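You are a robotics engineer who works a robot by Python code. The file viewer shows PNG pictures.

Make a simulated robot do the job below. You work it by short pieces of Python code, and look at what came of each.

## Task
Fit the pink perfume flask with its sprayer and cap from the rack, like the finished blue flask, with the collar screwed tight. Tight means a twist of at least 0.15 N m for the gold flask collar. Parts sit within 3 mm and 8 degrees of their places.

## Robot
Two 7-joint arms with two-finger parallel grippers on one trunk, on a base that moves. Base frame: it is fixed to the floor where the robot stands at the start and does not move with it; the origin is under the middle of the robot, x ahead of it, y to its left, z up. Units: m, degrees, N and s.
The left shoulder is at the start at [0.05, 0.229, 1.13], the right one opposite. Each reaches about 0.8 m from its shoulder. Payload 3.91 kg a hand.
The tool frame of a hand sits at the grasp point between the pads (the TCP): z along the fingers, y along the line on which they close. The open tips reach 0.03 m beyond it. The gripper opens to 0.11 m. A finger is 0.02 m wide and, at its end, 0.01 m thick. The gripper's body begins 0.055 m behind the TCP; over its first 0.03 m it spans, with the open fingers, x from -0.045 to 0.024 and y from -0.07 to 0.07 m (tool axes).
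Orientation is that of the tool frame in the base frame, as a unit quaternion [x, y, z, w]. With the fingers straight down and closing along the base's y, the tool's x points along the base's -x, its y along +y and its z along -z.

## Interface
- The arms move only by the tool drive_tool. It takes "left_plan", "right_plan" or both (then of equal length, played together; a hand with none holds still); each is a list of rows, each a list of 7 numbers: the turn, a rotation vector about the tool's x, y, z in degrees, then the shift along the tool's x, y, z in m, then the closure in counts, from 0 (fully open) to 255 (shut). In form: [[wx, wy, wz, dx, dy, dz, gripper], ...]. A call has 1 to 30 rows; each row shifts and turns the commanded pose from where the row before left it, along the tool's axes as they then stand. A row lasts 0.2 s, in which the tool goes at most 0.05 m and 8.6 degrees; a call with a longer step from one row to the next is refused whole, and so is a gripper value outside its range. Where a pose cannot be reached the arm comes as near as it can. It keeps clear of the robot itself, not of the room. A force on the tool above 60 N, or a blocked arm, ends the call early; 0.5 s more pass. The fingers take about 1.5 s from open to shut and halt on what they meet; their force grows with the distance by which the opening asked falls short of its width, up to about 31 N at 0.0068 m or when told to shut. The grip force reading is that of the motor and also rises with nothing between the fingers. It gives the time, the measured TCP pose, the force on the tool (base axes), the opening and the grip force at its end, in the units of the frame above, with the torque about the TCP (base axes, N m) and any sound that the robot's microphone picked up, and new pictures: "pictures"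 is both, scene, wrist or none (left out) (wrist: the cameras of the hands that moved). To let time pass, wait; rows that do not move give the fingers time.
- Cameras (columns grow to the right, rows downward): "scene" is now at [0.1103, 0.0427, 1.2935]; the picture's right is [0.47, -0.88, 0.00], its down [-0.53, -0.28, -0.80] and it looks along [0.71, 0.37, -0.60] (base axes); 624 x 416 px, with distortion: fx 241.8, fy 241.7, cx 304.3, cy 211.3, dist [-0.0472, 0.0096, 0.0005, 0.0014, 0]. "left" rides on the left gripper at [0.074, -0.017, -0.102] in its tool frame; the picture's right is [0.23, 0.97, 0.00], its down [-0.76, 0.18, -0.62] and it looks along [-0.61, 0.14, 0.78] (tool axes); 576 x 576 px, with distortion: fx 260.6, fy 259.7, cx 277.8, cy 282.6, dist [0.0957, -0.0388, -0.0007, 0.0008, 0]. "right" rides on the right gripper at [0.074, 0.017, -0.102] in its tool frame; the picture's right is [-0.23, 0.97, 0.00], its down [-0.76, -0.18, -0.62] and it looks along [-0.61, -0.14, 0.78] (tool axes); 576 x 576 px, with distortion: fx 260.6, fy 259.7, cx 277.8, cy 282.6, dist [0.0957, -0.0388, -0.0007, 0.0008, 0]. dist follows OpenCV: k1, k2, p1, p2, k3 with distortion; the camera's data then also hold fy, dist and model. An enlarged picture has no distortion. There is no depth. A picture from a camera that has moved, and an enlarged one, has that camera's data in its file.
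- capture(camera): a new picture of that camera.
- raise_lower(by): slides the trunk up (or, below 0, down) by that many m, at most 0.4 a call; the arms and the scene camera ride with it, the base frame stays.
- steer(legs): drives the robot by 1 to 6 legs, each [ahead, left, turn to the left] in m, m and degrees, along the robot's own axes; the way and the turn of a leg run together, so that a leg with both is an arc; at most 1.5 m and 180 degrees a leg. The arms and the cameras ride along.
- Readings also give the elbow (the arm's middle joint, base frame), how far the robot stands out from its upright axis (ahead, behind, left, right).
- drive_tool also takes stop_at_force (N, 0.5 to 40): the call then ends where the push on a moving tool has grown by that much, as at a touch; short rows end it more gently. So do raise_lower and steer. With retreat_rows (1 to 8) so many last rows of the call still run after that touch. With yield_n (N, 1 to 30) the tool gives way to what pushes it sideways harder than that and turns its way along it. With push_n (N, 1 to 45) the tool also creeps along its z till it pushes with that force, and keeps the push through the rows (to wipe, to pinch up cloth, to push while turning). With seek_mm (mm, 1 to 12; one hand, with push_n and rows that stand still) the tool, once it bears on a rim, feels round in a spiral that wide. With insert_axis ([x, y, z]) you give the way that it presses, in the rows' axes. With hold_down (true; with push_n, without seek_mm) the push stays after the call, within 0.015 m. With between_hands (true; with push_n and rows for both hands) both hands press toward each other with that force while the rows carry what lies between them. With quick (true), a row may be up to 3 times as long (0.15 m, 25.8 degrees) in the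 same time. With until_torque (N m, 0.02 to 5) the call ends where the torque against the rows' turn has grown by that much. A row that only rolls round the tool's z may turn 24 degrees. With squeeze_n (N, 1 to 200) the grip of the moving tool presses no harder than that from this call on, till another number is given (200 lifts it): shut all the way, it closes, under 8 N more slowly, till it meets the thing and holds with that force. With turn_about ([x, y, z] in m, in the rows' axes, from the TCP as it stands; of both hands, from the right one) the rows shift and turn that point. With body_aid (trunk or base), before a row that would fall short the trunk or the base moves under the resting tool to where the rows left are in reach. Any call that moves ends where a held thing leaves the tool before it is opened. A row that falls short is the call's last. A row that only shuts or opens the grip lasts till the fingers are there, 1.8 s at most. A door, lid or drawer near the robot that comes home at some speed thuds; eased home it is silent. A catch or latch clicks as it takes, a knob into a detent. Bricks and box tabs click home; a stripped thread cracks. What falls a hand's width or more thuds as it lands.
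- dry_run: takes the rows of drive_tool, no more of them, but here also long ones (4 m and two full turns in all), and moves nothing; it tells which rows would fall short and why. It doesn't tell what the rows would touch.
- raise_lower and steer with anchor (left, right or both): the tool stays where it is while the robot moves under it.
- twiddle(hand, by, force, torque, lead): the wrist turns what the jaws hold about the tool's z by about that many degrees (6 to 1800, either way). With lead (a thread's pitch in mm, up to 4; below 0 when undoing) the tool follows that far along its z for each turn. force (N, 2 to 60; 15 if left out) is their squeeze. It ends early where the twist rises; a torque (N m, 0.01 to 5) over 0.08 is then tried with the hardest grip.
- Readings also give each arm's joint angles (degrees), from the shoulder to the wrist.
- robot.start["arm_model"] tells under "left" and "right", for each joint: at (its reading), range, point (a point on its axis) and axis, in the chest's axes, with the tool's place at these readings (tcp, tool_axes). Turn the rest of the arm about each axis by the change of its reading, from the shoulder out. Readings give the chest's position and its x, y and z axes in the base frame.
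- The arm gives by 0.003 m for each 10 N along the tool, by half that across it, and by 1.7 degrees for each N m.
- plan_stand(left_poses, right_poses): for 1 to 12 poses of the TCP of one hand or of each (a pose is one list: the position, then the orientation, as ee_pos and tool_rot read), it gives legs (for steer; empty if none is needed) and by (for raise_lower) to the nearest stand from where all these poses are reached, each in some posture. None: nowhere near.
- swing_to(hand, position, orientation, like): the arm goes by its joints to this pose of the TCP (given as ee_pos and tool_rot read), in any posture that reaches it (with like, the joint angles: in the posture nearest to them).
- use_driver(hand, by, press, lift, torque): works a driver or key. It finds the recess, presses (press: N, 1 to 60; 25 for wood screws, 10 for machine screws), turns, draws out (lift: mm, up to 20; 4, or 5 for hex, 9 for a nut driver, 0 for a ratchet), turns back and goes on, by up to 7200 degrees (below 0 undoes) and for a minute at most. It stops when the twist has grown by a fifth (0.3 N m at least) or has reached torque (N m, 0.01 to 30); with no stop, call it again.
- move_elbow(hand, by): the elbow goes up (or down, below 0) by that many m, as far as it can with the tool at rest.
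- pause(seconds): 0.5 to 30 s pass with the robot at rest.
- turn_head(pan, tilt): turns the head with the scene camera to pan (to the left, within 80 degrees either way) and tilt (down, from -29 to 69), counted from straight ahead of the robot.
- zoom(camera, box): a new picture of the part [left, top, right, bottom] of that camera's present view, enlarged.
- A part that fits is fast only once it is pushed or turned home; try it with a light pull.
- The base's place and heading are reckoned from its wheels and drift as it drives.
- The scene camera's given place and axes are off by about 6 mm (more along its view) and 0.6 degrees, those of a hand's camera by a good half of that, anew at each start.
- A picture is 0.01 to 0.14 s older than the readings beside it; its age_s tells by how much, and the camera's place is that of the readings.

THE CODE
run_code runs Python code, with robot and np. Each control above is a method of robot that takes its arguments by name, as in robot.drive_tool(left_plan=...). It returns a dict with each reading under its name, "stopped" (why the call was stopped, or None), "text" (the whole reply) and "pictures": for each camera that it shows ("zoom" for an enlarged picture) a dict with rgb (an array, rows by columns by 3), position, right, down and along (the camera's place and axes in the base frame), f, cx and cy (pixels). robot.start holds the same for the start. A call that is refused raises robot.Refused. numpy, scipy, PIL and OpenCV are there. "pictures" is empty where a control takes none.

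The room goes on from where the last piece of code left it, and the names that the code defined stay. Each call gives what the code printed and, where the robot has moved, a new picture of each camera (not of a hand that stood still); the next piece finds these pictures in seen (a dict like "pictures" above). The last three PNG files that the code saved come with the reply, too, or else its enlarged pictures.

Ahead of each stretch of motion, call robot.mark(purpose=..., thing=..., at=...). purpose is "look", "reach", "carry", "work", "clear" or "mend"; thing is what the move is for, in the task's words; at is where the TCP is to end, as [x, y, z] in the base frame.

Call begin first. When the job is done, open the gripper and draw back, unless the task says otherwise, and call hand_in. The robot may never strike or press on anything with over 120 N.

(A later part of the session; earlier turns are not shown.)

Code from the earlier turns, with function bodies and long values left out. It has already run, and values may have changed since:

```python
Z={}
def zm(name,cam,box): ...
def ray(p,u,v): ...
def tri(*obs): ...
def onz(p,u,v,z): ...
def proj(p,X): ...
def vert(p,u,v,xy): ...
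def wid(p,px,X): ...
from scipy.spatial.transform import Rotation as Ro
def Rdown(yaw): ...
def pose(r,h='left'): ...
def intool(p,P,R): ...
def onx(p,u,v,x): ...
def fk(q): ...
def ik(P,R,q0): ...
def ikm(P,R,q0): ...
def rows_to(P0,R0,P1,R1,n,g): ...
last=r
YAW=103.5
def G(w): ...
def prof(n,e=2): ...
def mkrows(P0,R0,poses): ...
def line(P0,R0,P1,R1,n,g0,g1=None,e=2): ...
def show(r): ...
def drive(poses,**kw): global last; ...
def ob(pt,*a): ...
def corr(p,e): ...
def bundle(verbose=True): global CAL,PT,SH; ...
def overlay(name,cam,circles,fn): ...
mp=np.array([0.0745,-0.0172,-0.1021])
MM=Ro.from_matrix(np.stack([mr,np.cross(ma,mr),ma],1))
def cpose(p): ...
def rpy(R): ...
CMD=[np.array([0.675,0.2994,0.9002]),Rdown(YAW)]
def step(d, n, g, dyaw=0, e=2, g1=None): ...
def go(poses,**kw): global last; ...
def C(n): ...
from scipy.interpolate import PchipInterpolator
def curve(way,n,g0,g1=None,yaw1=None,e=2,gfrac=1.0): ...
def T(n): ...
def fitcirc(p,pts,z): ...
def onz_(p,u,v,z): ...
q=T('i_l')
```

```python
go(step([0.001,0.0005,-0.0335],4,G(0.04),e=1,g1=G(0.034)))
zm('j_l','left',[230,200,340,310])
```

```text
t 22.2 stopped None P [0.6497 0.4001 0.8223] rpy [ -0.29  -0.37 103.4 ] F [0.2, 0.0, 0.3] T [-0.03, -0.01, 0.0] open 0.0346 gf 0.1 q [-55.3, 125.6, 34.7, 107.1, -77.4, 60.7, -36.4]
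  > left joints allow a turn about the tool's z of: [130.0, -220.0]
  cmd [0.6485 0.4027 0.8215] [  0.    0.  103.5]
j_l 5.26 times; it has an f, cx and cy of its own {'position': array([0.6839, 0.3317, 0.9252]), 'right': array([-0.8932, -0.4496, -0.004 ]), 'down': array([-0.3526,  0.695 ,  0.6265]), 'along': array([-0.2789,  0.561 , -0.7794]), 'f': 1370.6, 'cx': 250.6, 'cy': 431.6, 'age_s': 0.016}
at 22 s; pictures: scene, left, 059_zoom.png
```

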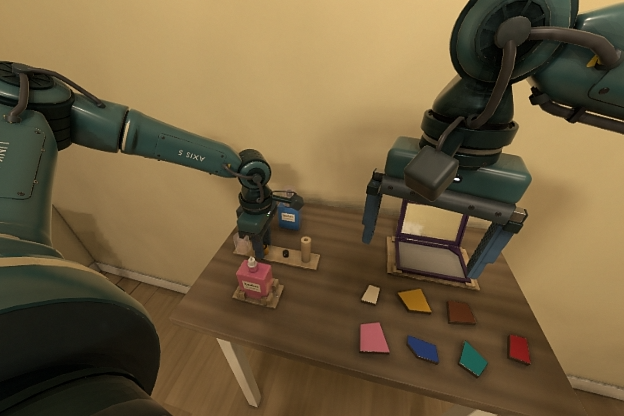

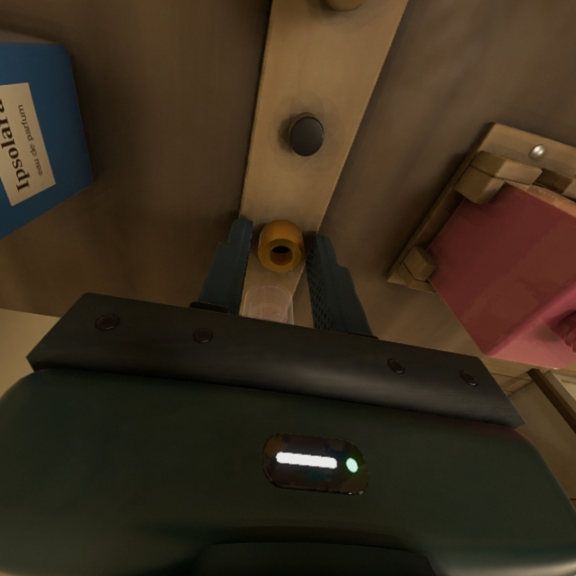

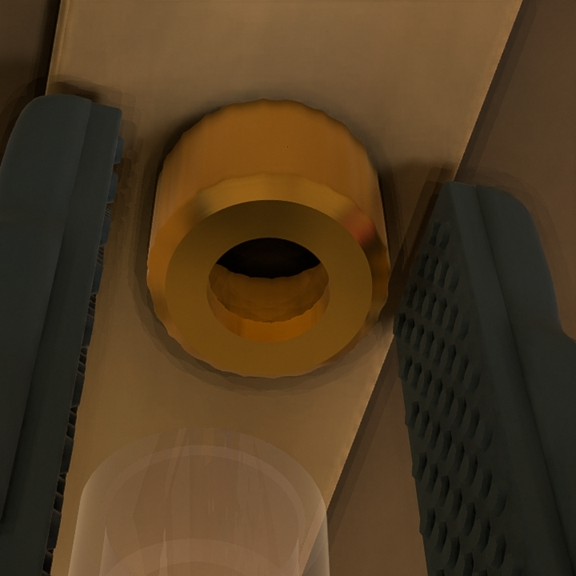

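```python
q=T('j_l')
for u,v in[(122,109),(447,182),(395,325)]:print(onz(q,u,v,.03))
for z in(.0155,.017,.0185):
    print(z,fitcirc(q,[(165,290),(372,286),(268,200),(268,377)],z),fitcirc(q,[(207,290),(329,290),(268,237),(268,343)],z))
print(cpose(Z['j_l'])[0].round(4),rpy(cpose(Z['j_l'])[1]))
print(tri((C('j_l'),268,289),(C('g_s'),357,184)))
print(onz(q,268,99,.035),onz(q,268,99,.036))
```

```text
[ 0.01   -0.0181  0.03  ]
[0.0097 0.0182 0.03  ]
[-0.0097  0.0181  0.03  ]
0.0155 (array([0.25, 0.22]), 21.6) (array([0.38, 0.14]), 12.84)
0.017 (array([-0.69,  0.45]), 21.87) (array([-0.55,  0.37]), 13.0)
0.0185 (array([-1.63,  0.69]), 22.14) (array([-1.49,  0.6 ]), 13.16)
[0.6497 0.4006 0.8235] [ -0.16  -0.32 103.7 ]
(array([0.6484, 0.4027, 0.8032]), [0.0001, 0.0001])
[ 0.0124 -0.0027  0.035 ] [ 0.012  -0.0026  0.036 ]
at 22 s; pictures: none, as the robot has not moved
```

```python
go([(CMD[0],CMD[1],255)],squeeze_n=22)
if 0.02<last['left_opening']<0.028:
    robot.mark(purpose="carry",thing="gold collar onto the flask's neck",at=[0.5507,0.348,0.895])
    go(curve([[0.6485,0.4027,0.85],[0.635,0.395,0.905],[0.585,0.367,0.943],[0.5507,0.348,0.936]],11,255))
    zm('k_l','left',[230,185,340,295]);zm('k_s','scene',[220,215,290,285])
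```

```text
t 23.4 stopped None P [0.6488 0.3998 0.8216] rpy [ -0.29  -0.37 103.4 ] F [0.6, -0.3, -0.1] T [0.03, 0.02, -0.02] open 0.0246 gf 18.8 q [-55.2, 125.6, 34.7, 107.3, -77.4, 60.7, -36.3]
  > left joints allow a turn about the tool's z of: [130.0, -220.0]
  cmd [0.6485 0.4027 0.8215] [  0.    0.  103.5]
t 26.1 stopped None P [0.5497 0.3449 0.937 ] rpy [ -0.29  -0.37 103.4 ] F [-0.4, 0.0, -0.3] T [-0.07, -0.03, 0.01] open 0.0246 gf 18.6 q [-30.0, 120.0, 35.9, 130.6, -69.0, 75.5, -21.9]
  > left joints allow a turn about the tool's z of: [150.0, -210.0]
  cmd [0.5507 0.348  0.936 ] [  0.    0.  103.5]
k_l 5.26 times; it has an f, cx and cy of its own {'position': array([0.583 , 0.277 , 1.0384]), 'right': array([-0.8936, -0.4488, -0.0044]), 'down': array([-0.3523,  0.6953,  0.6264]), 'along': array([-0.278 ,  0.5614, -0.7794]), 'f': 1371.8, 'cx': 250.6, 'cy': 509.5, 'age_s': 0.016}
k_s 5.84 times; it has an f, cx and cy of its own {'position': array([0.3278, 0.1225, 1.2246]), 'right': array([ 4.638e-01, -8.859e-01,  1.000e-04]), 'down': array([-0.5341, -0.2797, -0.7978]), 'along': array([ 0.7068,  0.37  , -0.603 ]), 'f': 1412.0, 'cx': 602.6, 'cy': -21.5, 'age_s': 0.028}
at 26 s; pictures: scene, left, 063_zoom.png, 064_zoom.png
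```

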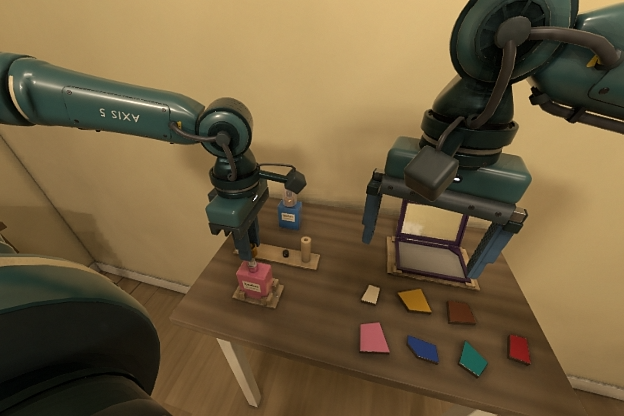

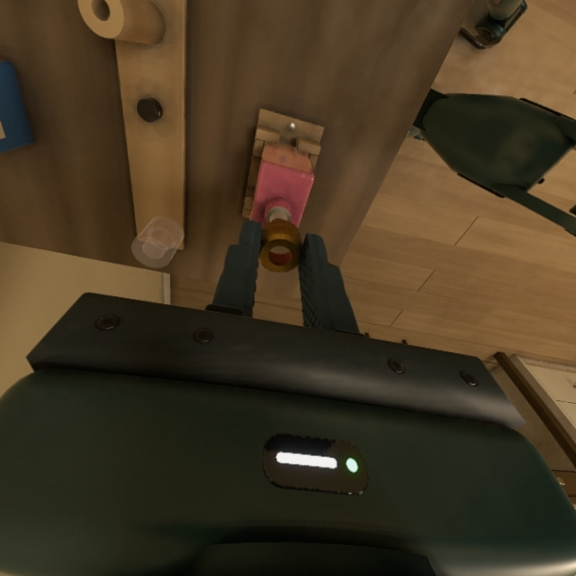

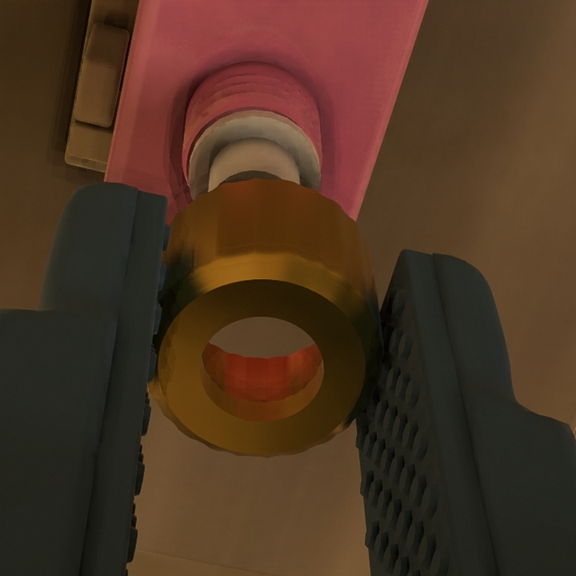

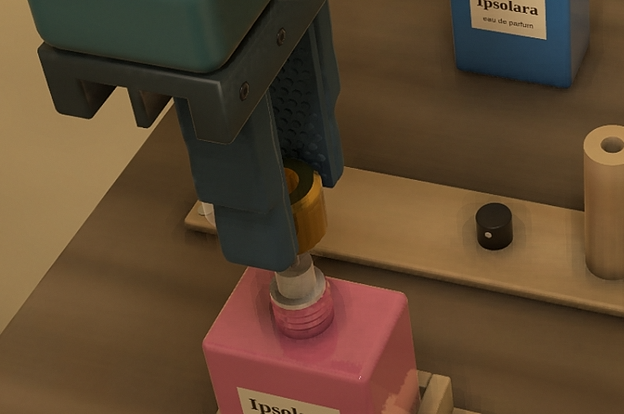

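```python
q=T('k_l');Pk,Rk=cpose(Z['k_l']);print(Pk.round(4),rpy(Rk))
print('collar',fitcirc(q,[(160,368),(366,365),(263,279),(263,456)],.017),fitcirc(q,[(202,368),(324,368),(263,316),(263,421)],.017))
for z in(.064,.0655,.067):print('flange',z,fitcirc(q,[(190,172),(321,175),(255,117),(208,135),(303,134)],z))
# same in the earlier pump picture for reference
q2=T('h_l');print('pump in hand',fitcirc(q2,[(243,385),(284,385),(263,368),(263,402)],.0135))
for z in(.107,.1125,.115):print('neck f',z,fitcirc(T('f_l'),[(229,237),(295,237),(262,203),(262,271)],z))
# scene: collar's right silhouette against the neck's
s=C('k_s')
def side(p,u,v,X):
    o,d=ray(p,u,v);n=np.array([d[1],-d[0]]);n/=np.linalg.norm(n);return float(n@(o[:2]-np.array(X)[:2]))
X=[.5515,.3467]
print('collar right edge',side(s,326,222,X),side(s,322,185,X),'flange L/R',side(s,270,290,X),side(s,327,287,X),'neck L/R',side(s,273,318,X),side(s,333,314,X))
```

```text
[0.5489 0.346  0.9367] [ -0.19  -0.32 103.65]
collar (array([-0.97, -0.07]), 21.82) (array([-0.76, -0.12]), 12.93)
flange 0.064 (array([-1.44, -0.88]), 17.38)
flange 0.0655 (array([-2.13, -0.73]), 17.53)
flange 0.067 (array([-2.81, -0.57]), 17.69)
pump in hand (array([ 0.8, -0.2]), 3.79)
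neck f 0.107 (array([ 2.55, -0.56]), 9.45)
neck f 0.1125 (array([ 0.65, -0.09]), 9.69)
neck f 0.115 (array([-0.21,  0.13]), 9.8)
collar right edge 0.010756169696854046 0.011438991391665237 flange L/R -0.010021483845770271 0.007602507698761713 neck L/R -0.010938635632439443 0.007985782316268158
at 26 s; pictures: none, as the robot has not moved
```

```python
go(curve([[0.5515,0.3488,0.928],[0.5515,0.3488,0.915],[0.5515,0.3488,0.889]],10,255,e=0),stop_at_force=4)
zm('m_l','left',[230,195,340,305]);zm('m_s','scene',[220,225,290,295])
```

```text
t 28.4 stopped stopped in row 9 (left hand): the force on the tool changed by as much as was asked; the commanded pose now lies on the row's line, as far along as the tool got P [0.551  0.3459 0.9007] rpy [ -0.11  -0.23 103.4 ] F [-0.3, -0.4, -1.7] T [-0.02, 0.02, 0.0] open 0.0246 gf 17.9 q [-35.4, 119.8, 34.5, 131.4, -74.7, 71.1, -20.1]
  > left joints allow a turn about the tool's z of: [150.0, -200.0]
  > stopped in row 9 (left hand): the force on the tool changed by as much as was asked; the commanded pose now lies on the row's line, as far along as the tool got
  cmd [0.551  0.3459 0.9007] [ -0.11  -0.23 103.4 ]
m_l 5.26 times; it has an f, cx and cy of its own {'position': array([0.5857, 0.2781, 1.0014]), 'right': array([-0.8933, -0.4494, -0.0037]), 'down': array([-0.3525,  0.6955,  0.6262]), 'along': array([-0.2789,  0.5607, -0.7796]), 'f': 1371.8, 'cx': 250.6, 'cy': 457.5, 'age_s': 0.036}
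m_s 5.83 times; it has an f, cx and cy of its own {'position': array([0.3279, 0.1225, 1.2236]), 'right': array([ 0.4638, -0.8859,  0.    ]), 'down': array([-0.5343, -0.2797, -0.7977]), 'along': array([ 0.7067,  0.37  , -0.603 ]), 'f': 1408.5, 'cx': 602.4, 'cy': -79.9, 'age_s': 0.015}
at 28 s; pictures: scene, left, 067_zoom.png, 068_zoom.png
```

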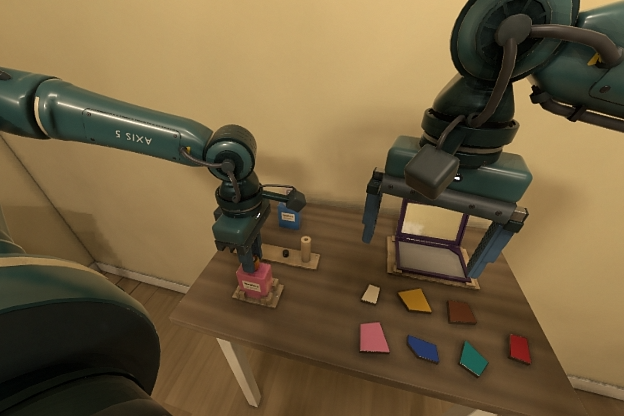

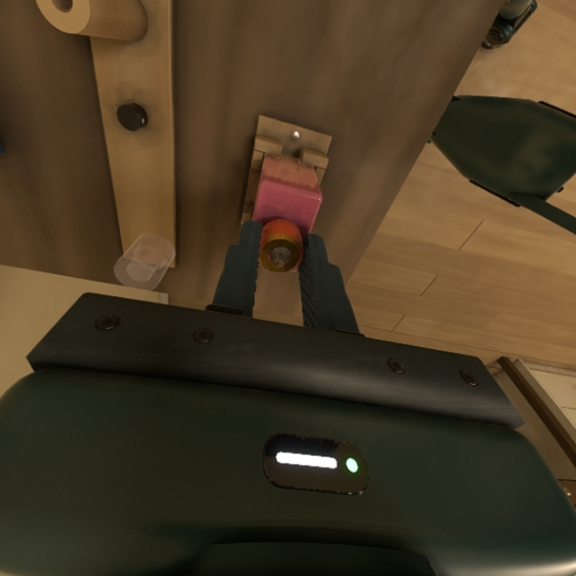

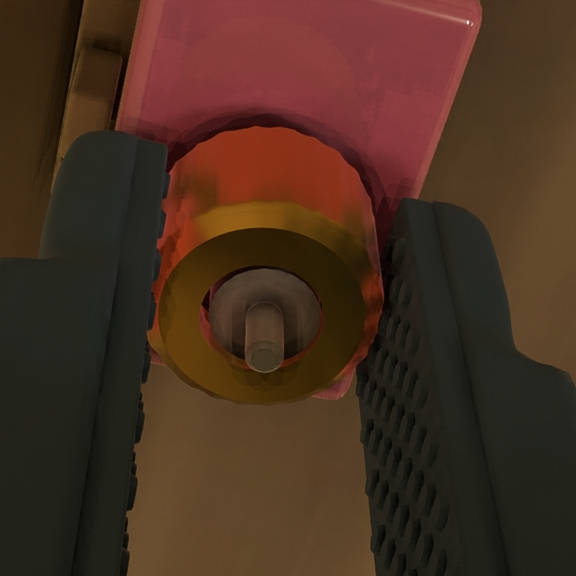

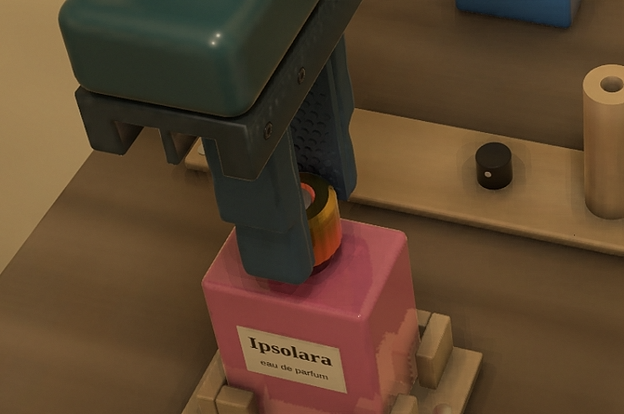

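```python
robot.mark(purpose="work",thing="gold collar, screw tight",at=[0.5515,0.3475,0.892])
rows=[[0,0,a,0,0,0,255] for a in [4]+[8]*16+[4]]
last=robot.drive_tool(left_plan=rows,push_n=4,until_torque=0.2,turn_about=[-0.0007,0,0]);show(last)
zm('n_l','left',[230,195,340,305]);zm('n_s','scene',[220,225,290,295])
print(cpose(Z['m_l'])[0].round(4),cpose(Z['n_l'])[0].round(4),rpy(cpose(Z['n_l'])[1]))
```

```text
t 32.3 stopped None P [0.5504 0.3472 0.9007] rpy [ 3.000e-02 -1.100e-01 -3.288e+01] F [-0.4, 2.1, 4.5] T [-0.05, 0.04, 0.01] open 0.0246 gf 18.3 q [-39.5, 116.5, 39.5, 131.6, -76.8, 74.5, -155.9]
  > left joints allow a turn about the tool's z of: [10.0, -340.0]
n_l 5.26 times; it has an f, cx and cy of its own {'position': array([0.4784, 0.3732, 1.0036]), 'right': array([0.3384, 0.9411, 0.0026]), 'down': array([ 0.7335, -0.2655,  0.6256]), 'along': array([ 0.5894, -0.2097, -0.7802]), 'f': 1371.8, 'cx': 250.6, 'cy': 457.5, 'age_s': 0.036}
n_s 5.83 times; it has an f, cx and cy of its own {'position': array([0.3275, 0.1223, 1.2238]), 'right': array([ 0.4639, -0.8859,  0.    ]), 'down': array([-0.5339, -0.2796, -0.798 ]), 'along': array([ 0.7069,  0.3702, -0.6027]), 'f': 1408.5, 'cx': 602.4, 'cy': -79.9, 'age_s': 0.015}
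[0.5515 0.347  0.8996] [0.5508 0.3474 0.9018] [  0.19  -0.17 -32.8 ]
at 32 s; pictures: scene, left, 071_zoom.png, 072_zoom.png
```

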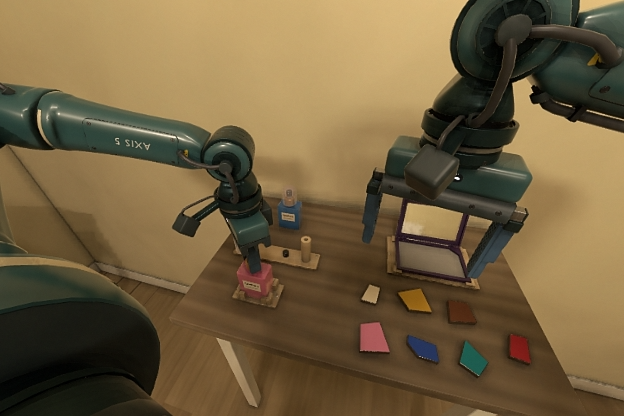

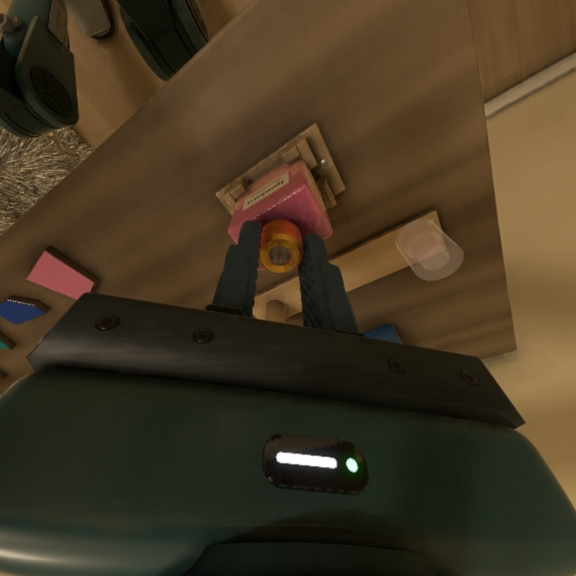

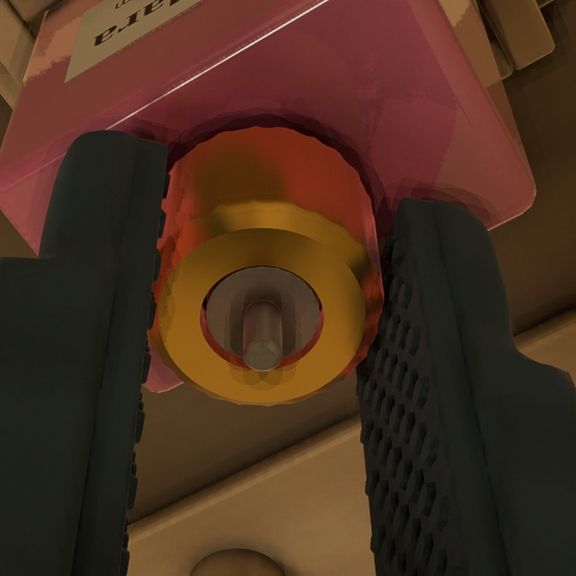

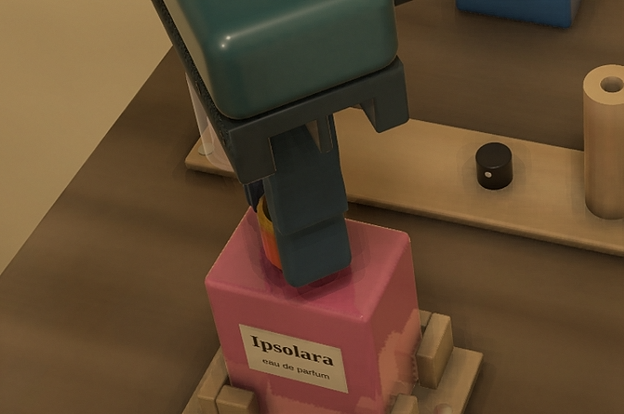

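```python
g=G(0.034)
rows=[[0,0,0,0,0,0,g],[0,0,-6,-0.0004,0,-0.001,g]]+[[0,0,-a,0,0,0,g] for a in [16]+[24]*11+[18,8]]
print(robot.dry_run(left_plan=rows)['text'])
last=robot.drive_tool(left_plan=rows);show(last)
zm('o_l','left',[230,195,340,305]);zm('o_s','scene',[220,225,290,295])
print(cpose(Z['o_l'])[0].round(4),rpy(cpose(Z['o_l'])[1]))
```

```text
every row is in reach
t 36.2 stopped None P [0.5499 0.3469 0.8996] rpy [ 9.000e-02  7.000e-02 -8.043e+01] F [-0.1, -0.3, -0.4] T [0.0, -0.02, -0.02] open 0.0344 gf 0.0 q [-23.2, 135.7, 15.5, 131.7, -64.2, 53.6, 148.6]
  > left joints allow a turn about the tool's z of: [330.0, -30.0]
o_l 5.26 times; it has an f, cx and cy of its own {'position': array([0.5207, 0.4172, 1.0021]), 'right': array([0.923 , 0.3848, 0.0028]), 'down': array([ 0.2998, -0.7234,  0.6221]), 'along': array([ 0.2414, -0.5732, -0.783 ]), 'f': 1371.8, 'cx': 250.6, 'cy': 457.5, 'age_s': 0.036}
o_s 5.83 times; it has an f, cx and cy of its own {'position': array([0.3278, 0.1224, 1.2245]), 'right': array([ 0.4638, -0.8859,  0.    ]), 'down': array([-0.5341, -0.2796, -0.7978]), 'along': array([ 0.7068,  0.3701, -0.6029]), 'f': 1408.5, 'cx': 602.4, 'cy': -79.9, 'age_s': 0.015}
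[0.5503 0.3468 0.8999] [  0.14   0.09 -80.39]
at 36 s; pictures: scene, left, 076_zoom.png, 077_zoom.png
```

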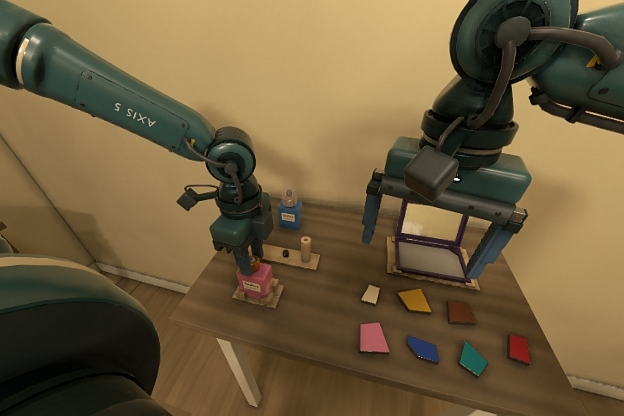

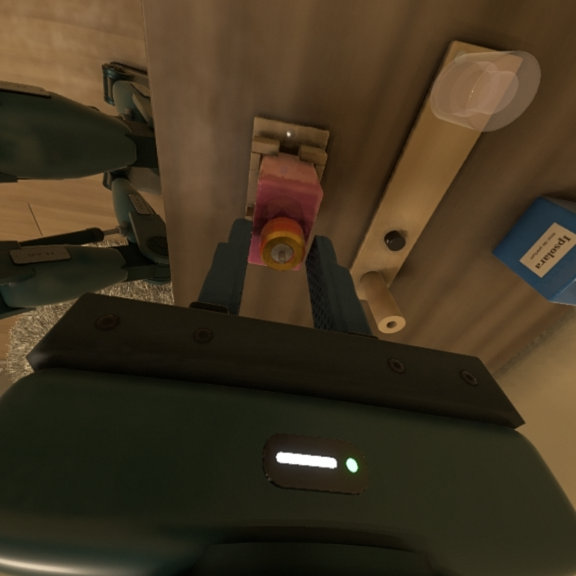

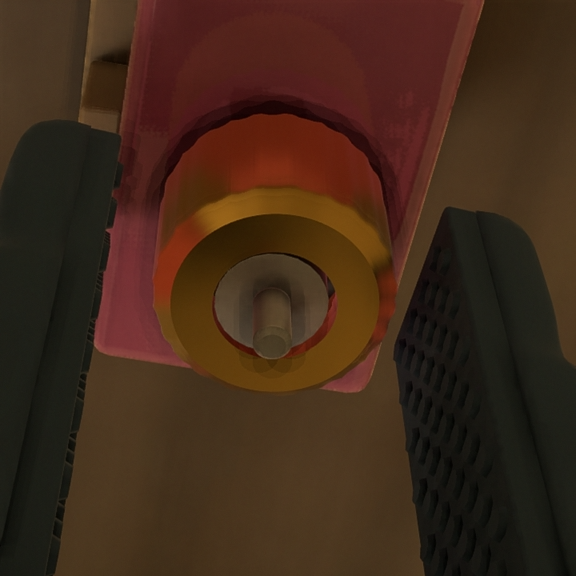

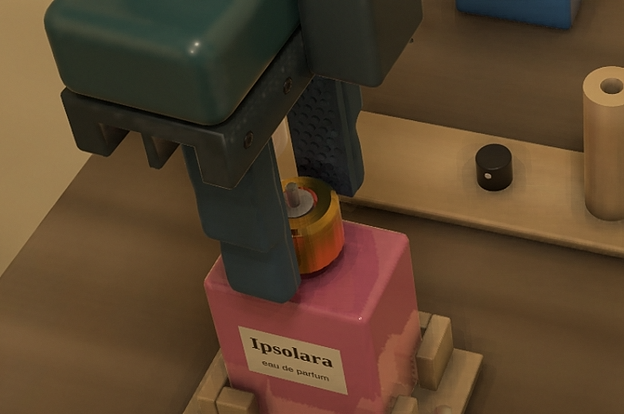

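```python
q=T('o_l')
for z in(.017,.018,.019):
    print(z,fitcirc(q,[(171,303),(379,303),(275,214),(275,391)],z),fitcirc(q,[(213,303),(336,303),(275,252),(275,356)],z))
for z in(.017,.018,.019): print('body',z,fitcirc(q,[(215,302),(328,300),(271,254),(240,342)],z))
for n in('m_l','n_l'):
    q=T(n)
print('m stem',onz(T('m_l'),265,357,.011),'n stem',onz(T('n_l'),263,355,.011),'o stem',onz(T('o_l'),272,343,.011))
print('collar tri',tri((C('o_l'),275,303),(C('o_s'),302,200)))
print('stem tri',tri((C('o_l'),272,343),(C('o_s'),292,186)))
print('body tri',tri((C('o_l'),271.5,302),(C('o_s'),298,201)))
```

```text
0.017 (array([0.89, 0.76]), 21.69) (array([1.03, 0.68]), 12.79)
0.018 (array([0.28, 0.92]), 21.87) (array([0.41, 0.84]), 12.9)
0.019 (array([-0.34,  1.08]), 22.05) (array([-0.2,  1. ]), 13.0)
body 0.017 (array([1.21, 0.32]), 11.76)
body 0.018 (array([0.6 , 0.47]), 11.86)
body 0.019 (array([-0.01,  0.63]), 11.96)
m stem [-0.0015  0.0003  0.011 ] n stem [-0.0013  0.      0.011 ] o stem [0.0003 0.0006 0.011 ]
collar tri (array([0.5523, 0.3469, 0.8814]), [0.0011, 0.0011])
stem tri (array([0.5509, 0.3476, 0.8898]), [0.0003, 0.0003])
body tri (array([0.5514, 0.3473, 0.882 ]), [0.0008, 0.0008])
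at 36 s; pictures: none, as the robot has not moved
```

```python
last=robot.drive_tool(left_plan=[[0,0,0,0.0003,0.0008,0.001,G(0.03)],[0,0,0,0,0,0,255]],squeeze_n=16);show(last)
rows=[[0,0,a,0,0,0,255] for a in [6]+[14]*22+[6]]
last=robot.drive_tool(left_plan=rows,push_n=5,until_torque=0.12);show(last)
zm('p_l','left',[230,195,340,305]);zm('p_s','scene',[220,225,290,295])
print(cpose(Z['p_l'])[0].round(4),rpy(cpose(Z['p_l'])[1]))
```

```text
t 37.0 stopped None P [0.5504 0.3466 0.8997] rpy [ 2.500e-01  6.000e-02 -8.043e+01] F [0.1, 0.2, 0.5] T [-0.01, -0.01, 0.01] open 0.0251 gf 14.9 q [-23.3, 135.7, 15.4, 131.7, -64.4, 53.4, 148.7]
  > left joints allow a turn about the tool's z of: [330.0, -30.0]
t 42.2 stopped None P [0.5513 0.3473 0.8958] rpy [  0.29  -0.14 -40.75] F [-0.5, 0.8, 2.3] T [0.0, 0.02, 0.01] open 0.0251 gf 14.5 q [-38.9, 117.5, 37.5, 131.7, -77.3, 72.5, -163.5]
  > left joints allow a turn about the tool's z of: [10.0, -350.0]
p_l 5.26 times; it has an f, cx and cy of its own {'position': array([0.4821, 0.3817, 0.9978]), 'right': array([0.4615, 0.8871, 0.004 ]), 'down': array([ 0.6901, -0.3619,  0.6268]), 'along': array([ 0.5575, -0.2865, -0.7792]), 'f': 1371.8, 'cx': 250.6, 'cy': 457.5, 'age_s': 0.014}
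p_s 5.83 times; it has an f, cx and cy of its own {'position': array([0.3276, 0.1223, 1.2245]), 'right': array([ 0.4638, -0.8859,  0.    ]), 'down': array([-0.534 , -0.2796, -0.7979]), 'along': array([ 0.7069,  0.3701, -0.6028]), 'f': 1408.5, 'cx': 602.4, 'cy': -79.9, 'age_s': 0.026}
[0.5506 0.3465 0.8961] [  0.29  -0.23 -40.51]
at 42 s; pictures: scene, left, 081_zoom.png, 082_zoom.png
```

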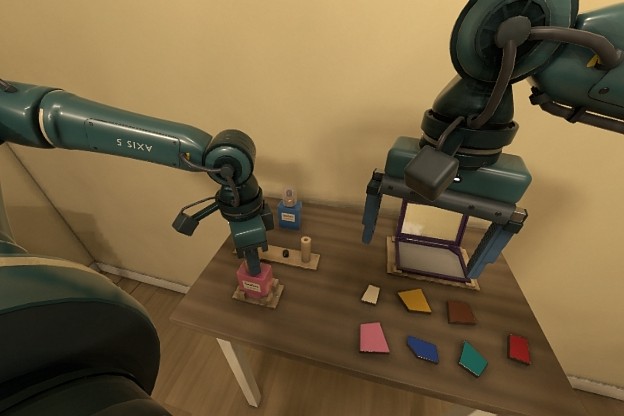

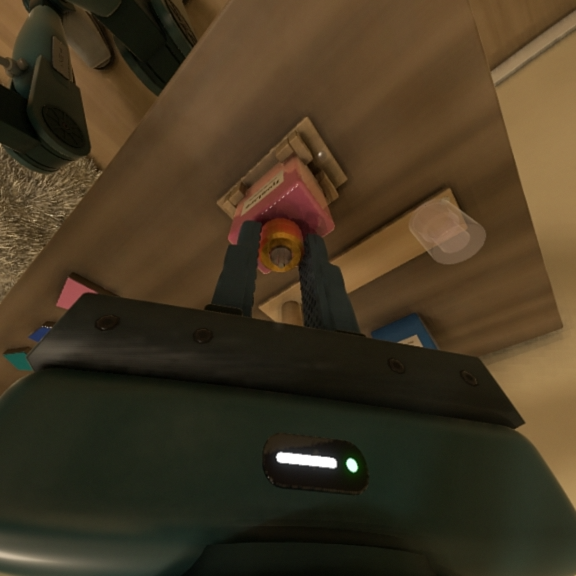

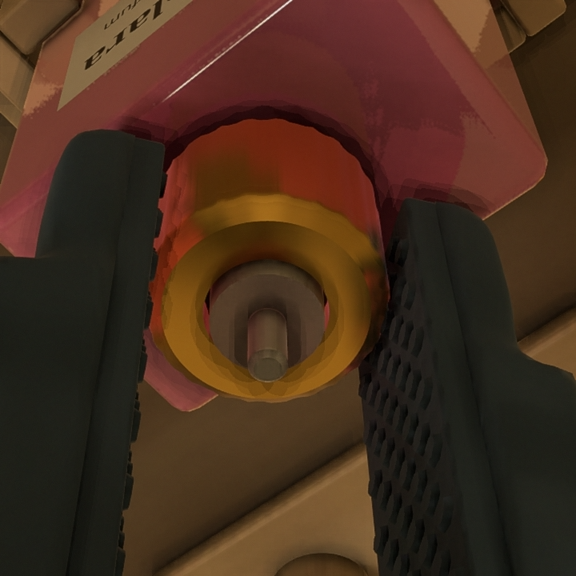

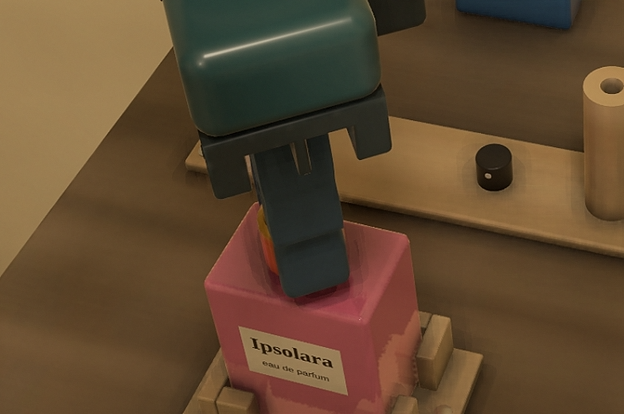

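```python
def stroke(tq=0.12):
    global last
    g=G(0.034)
    rows=[[0,0,0,0,0,0,g]]+[[0,0,-a,0,0,(-0.0007 if i==0 else 0),g] for i,a in enumerate([10,20]+[24]*11+[18,8])]+[[0,0,0,0,0,0,255]]
    last=robot.drive_tool(left_plan=rows,squeeze_n=16);show(last)
    if last['stopped'] or not 0.022<last['left_opening']<0.028: return
    rows=[[0,0,a,0,0,0,255] for a in [6]+[14]*22+[6]]
    last=robot.drive_tool(left_plan=rows,push_n=5,until_torque=tq);show(last)
stroke()
zm('q_l','left',[230,195,340,305]);zm('q_s','scene',[220,225,290,295])
print(cpose(Z['q_l'])[0].round(4),rpy(cpose(Z['q_l'])[1]))
```

```text
t 46.9 stopped None P [0.5511 0.3481 0.8945] rpy [  0.17   0.15 -80.43] F [0.5, -0.3, 0.0] T [-0.03, 0.0, 0.0] open 0.0246 gf 14.1 q [-24.0, 136.3, 14.9, 131.7, -64.9, 52.3, 148.9]
  > left joints allow a turn about the tool's z of: [330.0, -30.0]
t 52.1 stopped None P [0.5504 0.3474 0.892 ] rpy [  0.08  -0.22 -40.35] F [-0.7, 0.8, 3.9] T [0.01, 0.03, 0.05] open 0.0246 gf 13.9 q [-39.0, 117.7, 36.4, 131.7, -77.5, 71.6, -163.3]
  > left joints allow a turn about the tool's z of: [10.0, -350.0]
q_l 5.26 times; it has an f, cx and cy of its own {'position': array([0.4828, 0.3817, 0.9931]), 'right': array([ 4.56e-01,  8.90e-01, -5.00e-04]), 'down': array([ 0.6954, -0.3559,  0.6243]), 'along': array([ 0.5554, -0.2851, -0.7812]), 'f': 1371.8, 'cx': 250.6, 'cy': 457.5, 'age_s': 0.038}
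q_s 5.83 times; it has an f, cx and cy of its own {'position': array([0.3275, 0.1223, 1.2251]), 'right': array([ 0.4638, -0.8859,  0.    ]), 'down': array([-0.5339, -0.2796, -0.798 ]), 'along': array([ 0.7069,  0.3701, -0.6027]), 'f': 1408.5, 'cx': 602.4, 'cy': -79.9, 'age_s': 0.016}
[0.551  0.3467 0.8911] [-1.000e-02 -1.100e-01 -4.015e+01]
at 52 s; pictures: scene, left, 086_zoom.png, 087_zoom.png
```

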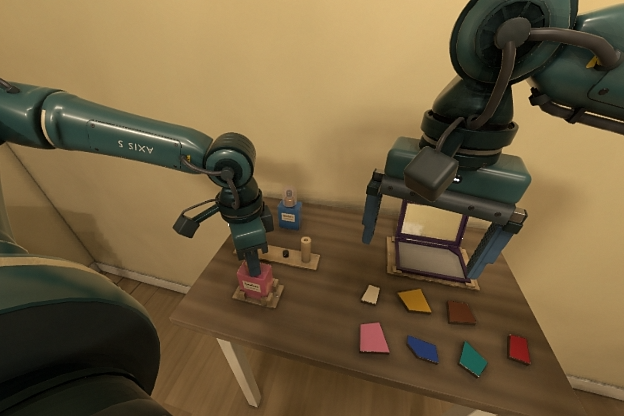

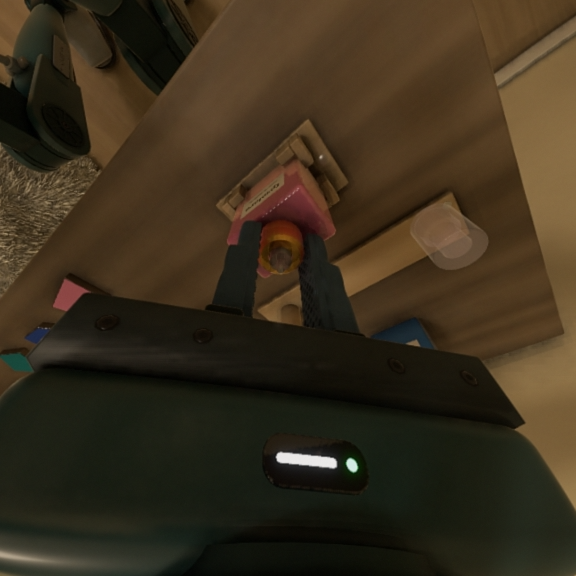

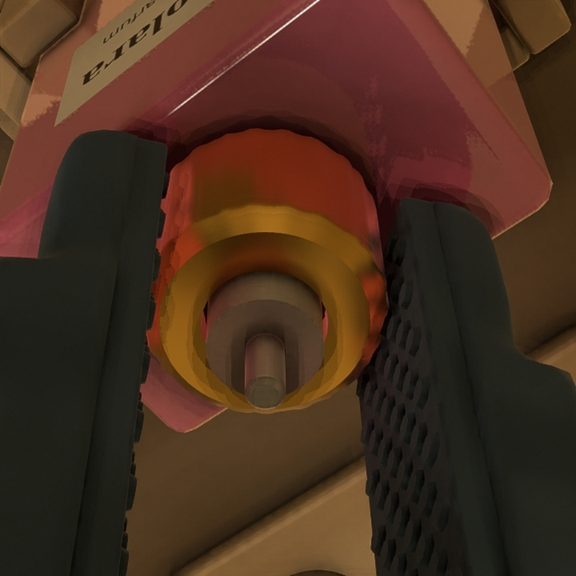

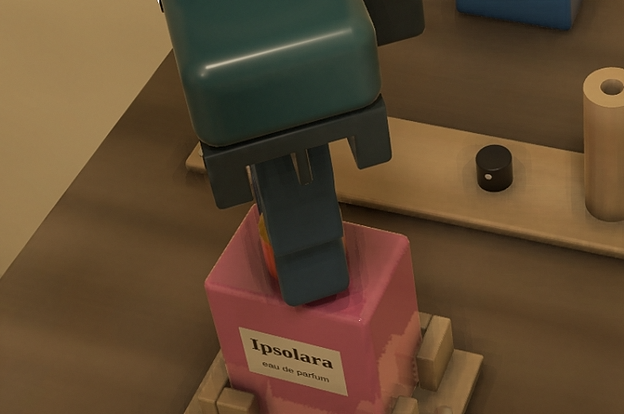

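```python
g=G(0.034)
rows=[[0,0,0,0,0,0,g]]+[[0,0,-a,0,0,(-0.002 if i==0 else 0),g] for i,a in enumerate([10,20]+[24]*10+[18,8])]+[[0,0,0,0,0,0,255]]
last=robot.drive_tool(left_plan=rows,squeeze_n=22);show(last)
if not last['stopped'] and 0.022<last['left_opening']<0.028:
    rows=[[0,0,a,0,0,0,255] for a in [5]+[10]*29]
    last=robot.drive_tool(left_plan=rows,push_n=4,until_torque=0.14);show(last)
zm('u_l','left',[230,195,340,305]);zm('u_s','scene',[220,225,290,295])
print(cpose(Z['u_l'])[0].round(4),rpy(cpose(Z['u_l'])[1]))
```

```text
Traceback (most recent call last):
  File "code35", line 3, in <module>
    last=robot.drive_tool(left_plan=rows,squeeze_n=22);show(last)
Refused: row 2 steps farther than a row can; nothing moved
at 52 s; pictures: scene
```

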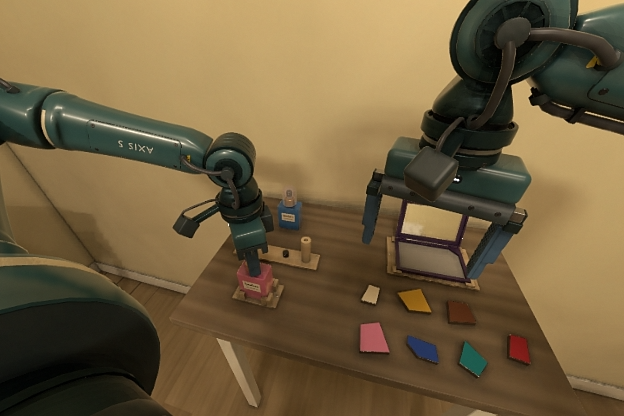

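```python
g=G(0.034)
rows=[[0,0,0,0,0,0,g]]+[[0,0,-a,0,0,(-0.002 if i==0 else 0),g] for i,a in enumerate([8,20]+[24]*10+[20,8])]+[[0,0,0,0,0,0,255]]
last=robot.drive_tool(left_plan=rows,squeeze_n=22);show(last)
if not last['stopped'] and 0.022<last['left_opening']<0.028:
    rows=[[0,0,a,0,0,0,255] for a in [5]+[10]*29]
    last=robot.drive_tool(left_plan=rows,push_n=4,until_torque=0.14);show(last)
zm('u_l','left',[230,195,340,305]);zm('u_s','scene',[220,225,290,295])
print(cpose(Z['u_l'])[0].round(4),rpy(cpose(Z['u_l'])[1]))
```

```text
t 56.4 stopped None P [0.5506 0.3471 0.892 ] rpy [-1.6000e-01 -2.0000e-02 -1.0454e+02] F [0.7, 0.4, -0.2] T [0.06, 0.0, 0.0] open 0.0245 gf 19.8 q [-25.8, 133.2, 17.3, 131.6, -67.5, 54.9, 126.8]
  > left joints allow a turn about the tool's z of: [300.0, -50.0]
t 59.8 stopped stopped in row 14 (left hand): the torque grew by the amount asked; the commanded pose is now the measured one P [0.5522 0.3472 0.89  ] rpy [-1.0000e-01 -5.0000e-02  1.2959e+02] F [0.6, -0.5, 1.1] T [0.03, -0.03, -0.09] open 0.0245 gf 20.3 q [-32.8, 123.2, 27.9, 131.6, -74.4, 65.3, 5.3]
  > left joints allow a turn about the tool's z of: [180.0, -180.0]
  > stopped in row 14 (left hand): the torque grew by the amount asked; the commanded pose is now the measured one
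u_l 5.26 times; it has an f, cx and cy of its own {'position': array([0.6104, 0.3003, 0.9937]), 'right': array([-0.6033, -0.7975, -0.0035]), 'down': array([-0.6256,  0.4706,  0.6222]), 'along': array([-0.4946,  0.3777, -0.7828]), 'f': 1371.8, 'cx': 250.6, 'cy': 457.5, 'age_s': 0.017}
u_s 5.83 times; it has an f, cx and cy of its own {'position': array([0.3278, 0.1224, 1.2248]), 'right': array([ 0.4638, -0.886 ,  0.    ]), 'down': array([-0.5342, -0.2796, -0.7978]), 'along': array([ 0.7068,  0.37  , -0.603 ]), 'f': 1408.5, 'cx': 602.4, 'cy': -79.9, 'age_s': 0.03}
[0.5497 0.3467 0.8915] [-2.1000e-01 -1.0000e-02  1.2987e+02]
at 60 s; pictures: scene, left, 093_zoom.png, 094_zoom.png
```

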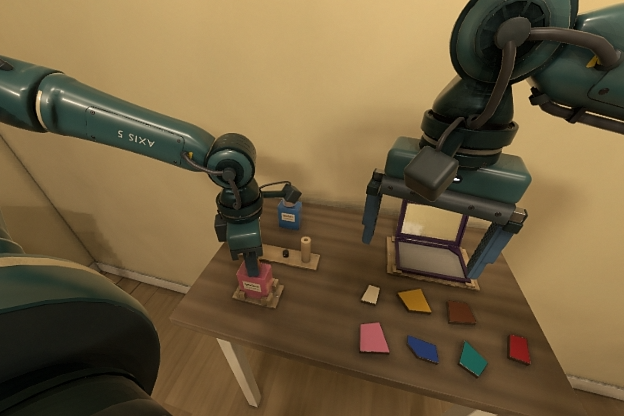

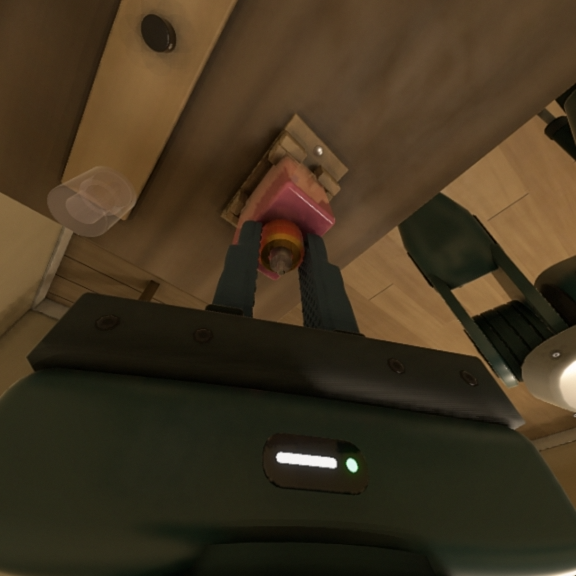

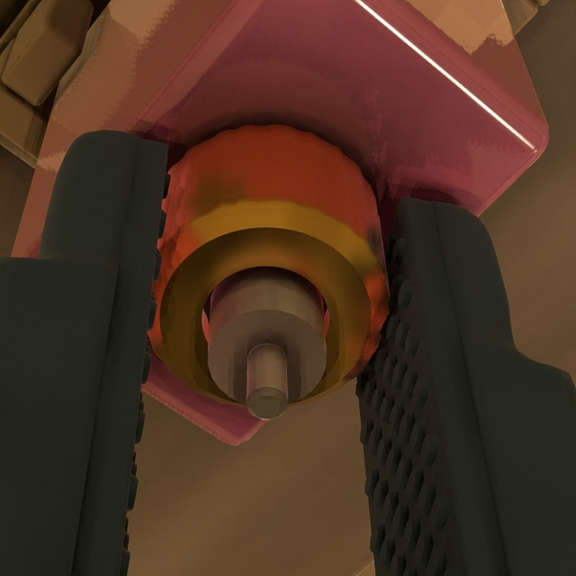

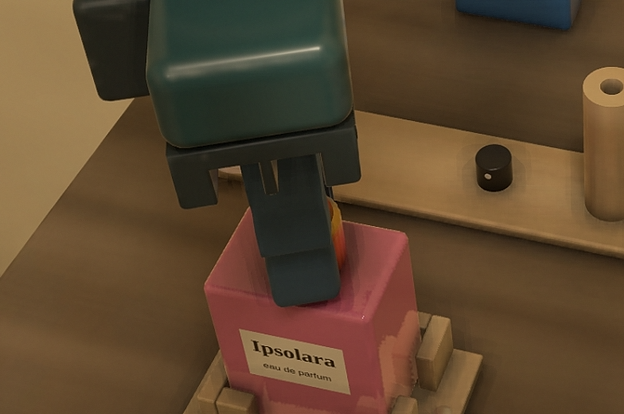

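```python
rows=[[0,0,0.6,0,0,0,255] for a in range(30)]
last=robot.drive_tool(left_plan=rows,until_torque=0.30);show(last)
print(last['text'][-300:])
```

```text
t 70.1 stopped None P [0.5522 0.3473 0.8899] rpy [-1.0000e-01 -6.0000e-02  1.1268e+02] F [0.1, -0.5, -0.3] T [0.0, 0.02, 0.23] open 0.0245 gf 20.2 q [-33.6, 122.4, 29.0, 131.6, -74.9, 66.2, -11.6]
  > left joints allow a turn about the tool's z of: [160.0, -190.0]
 tool's z of: [160.0, -190.0]
trunk travel left (down, up): [-0.282, 0.221]
robot x, y, heading: [0.2165, 0.0787, -0.3]
stands out: [0.41, 0.295, 0.558, 0.333]
chest position: [0.2161, 0.0793, 1.0614]
chest axes: [[1.0, -0.0024, 0.0], [0.0024, 1.0, 0.0], [0.0, 0.0, 1.0]]
head pan, tilt: [27.8, 37.1]
at 70 s; pictures: scene, left
```

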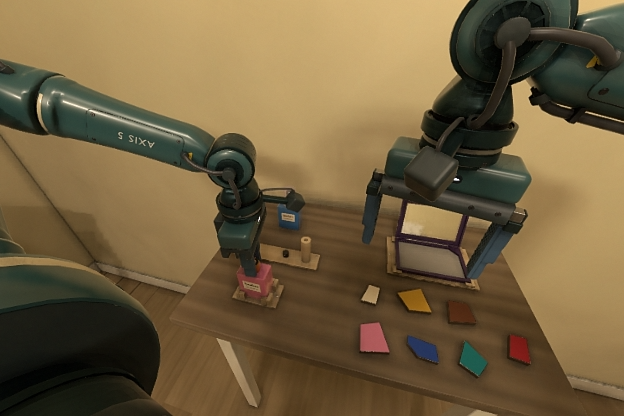

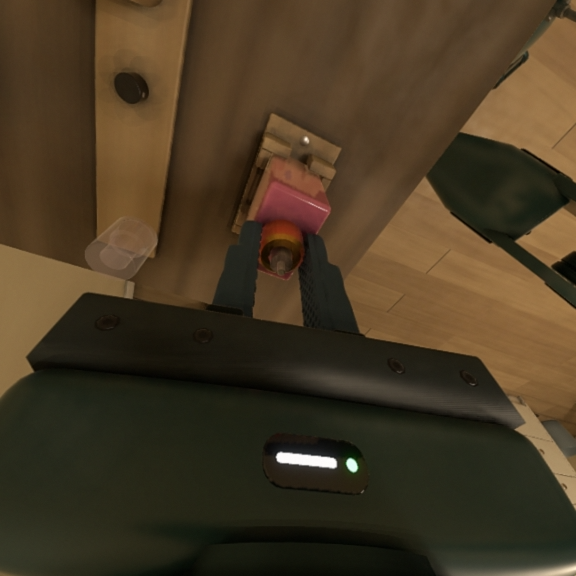

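```python
last=robot.pause(seconds=0.6);show(last)
zm('v_l','left',[230,195,340,305]);zm('v_s','scene',[220,225,290,295]);zm('w_s','scene',[265,180,315,235])
```

```text
t 70.7 stopped None P [0.5522 0.3473 0.8899] rpy [-6.0000e-02  1.0000e-01  1.1259e+02] F [-0.6, -0.1, 0.3] T [0.0, 0.0, 0.17] open 0.0245 gf 20.0 q [-33.6, 122.4, 29.0, 131.6, -74.9, 66.2, -11.7]
v_l 5.26 times; it has an f, cx and cy of its own {'position': array([0.5947, 0.2844, 0.9916]), 'right': array([-0.8125, -0.583 , -0.0024]), 'down': array([-0.4574,  0.6348,  0.6227]), 'along': array([-0.3615,  0.507 , -0.7825]), 'f': 1371.8, 'cx': 250.6, 'cy': 457.5, 'age_s': 0.041}
v_s 5.83 times; it has an f, cx and cy of its own {'position': array([0.3278, 0.1224, 1.2249]), 'right': array([ 0.4638, -0.8859,  0.    ]), 'down': array([-0.5342, -0.2796, -0.7978]), 'along': array([ 0.7068,  0.37  , -0.6029]), 'f': 1408.5, 'cx': 602.4, 'cy': -79.9, 'age_s': 0.019}
w_s 7.50 times; it has an f, cx and cy of its own {'position': array([0.3278, 0.1224, 1.2249]), 'right': array([ 0.4638, -0.8859,  0.    ]), 'down': array([-0.5342, -0.2796, -0.7978]), 'along': array([ 0.7068,  0.37  , -0.6029]), 'f': 1813.5, 'cx': 419.4, 'cy': 235.3, 'age_s': 0.019}
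at 71 s; pictures: scene, 099_zoom.png, 100_zoom.png, 101_zoom.png
```

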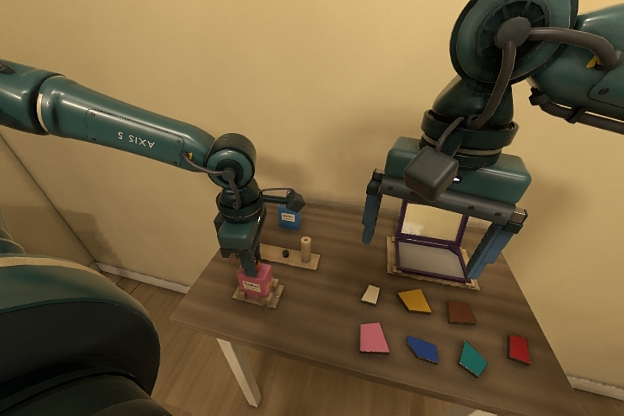

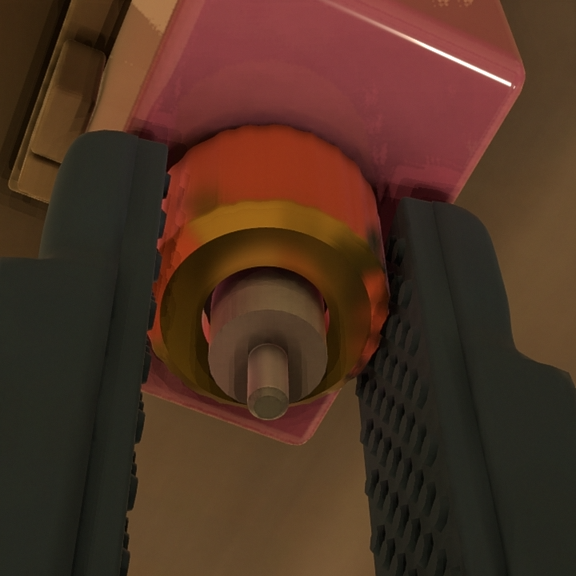

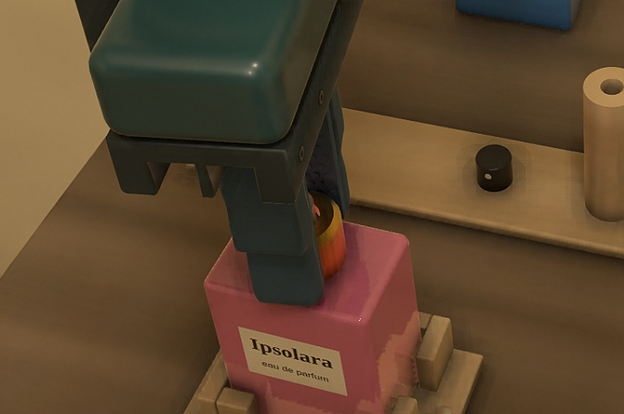

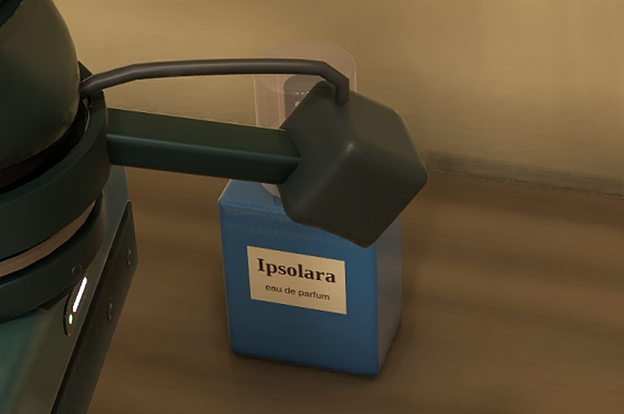

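```python
rows=[[0,0,1.2,0,0,0,255] for a in range(12)]+[[0,0,0,0,0,0,255]]*3
last=robot.drive_tool(left_plan=rows,until_torque=0.11);show(last)
zm('x_l','left',[230,195,340,305])
```

```text
t 71.5 stopped stopped in row 2 (left hand): the torque grew by the amount asked; the commanded pose is now the measured one P [0.5522 0.3472 0.8899] rpy [  0.     0.   112.17] F [0.2, -0.6, 0.1] T [0.02, 0.0, -0.06] open 0.0245 gf 20.2 q [-33.5, 122.4, 29.0, 131.6, -74.9, 66.2, -12.0]
  > left joints allow a turn about the tool's z of: [160.0, -190.0]
  > stopped in row 2 (left hand): the torque grew by the amount asked; the commanded pose is now the measured one
x_l 5.26 times; it has an f, cx and cy of its own {'position': array([0.595 , 0.285 , 0.9923]), 'right': array([-8.165e-01, -5.773e-01, -6.000e-04]), 'down': array([-0.4522,  0.639 ,  0.6222]), 'along': array([-0.3588,  0.5083, -0.7829]), 'f': 1371.8, 'cx': 250.6, 'cy': 457.5, 'age_s': 0.037}
at 72 s; pictures: scene, 104_zoom.png
```

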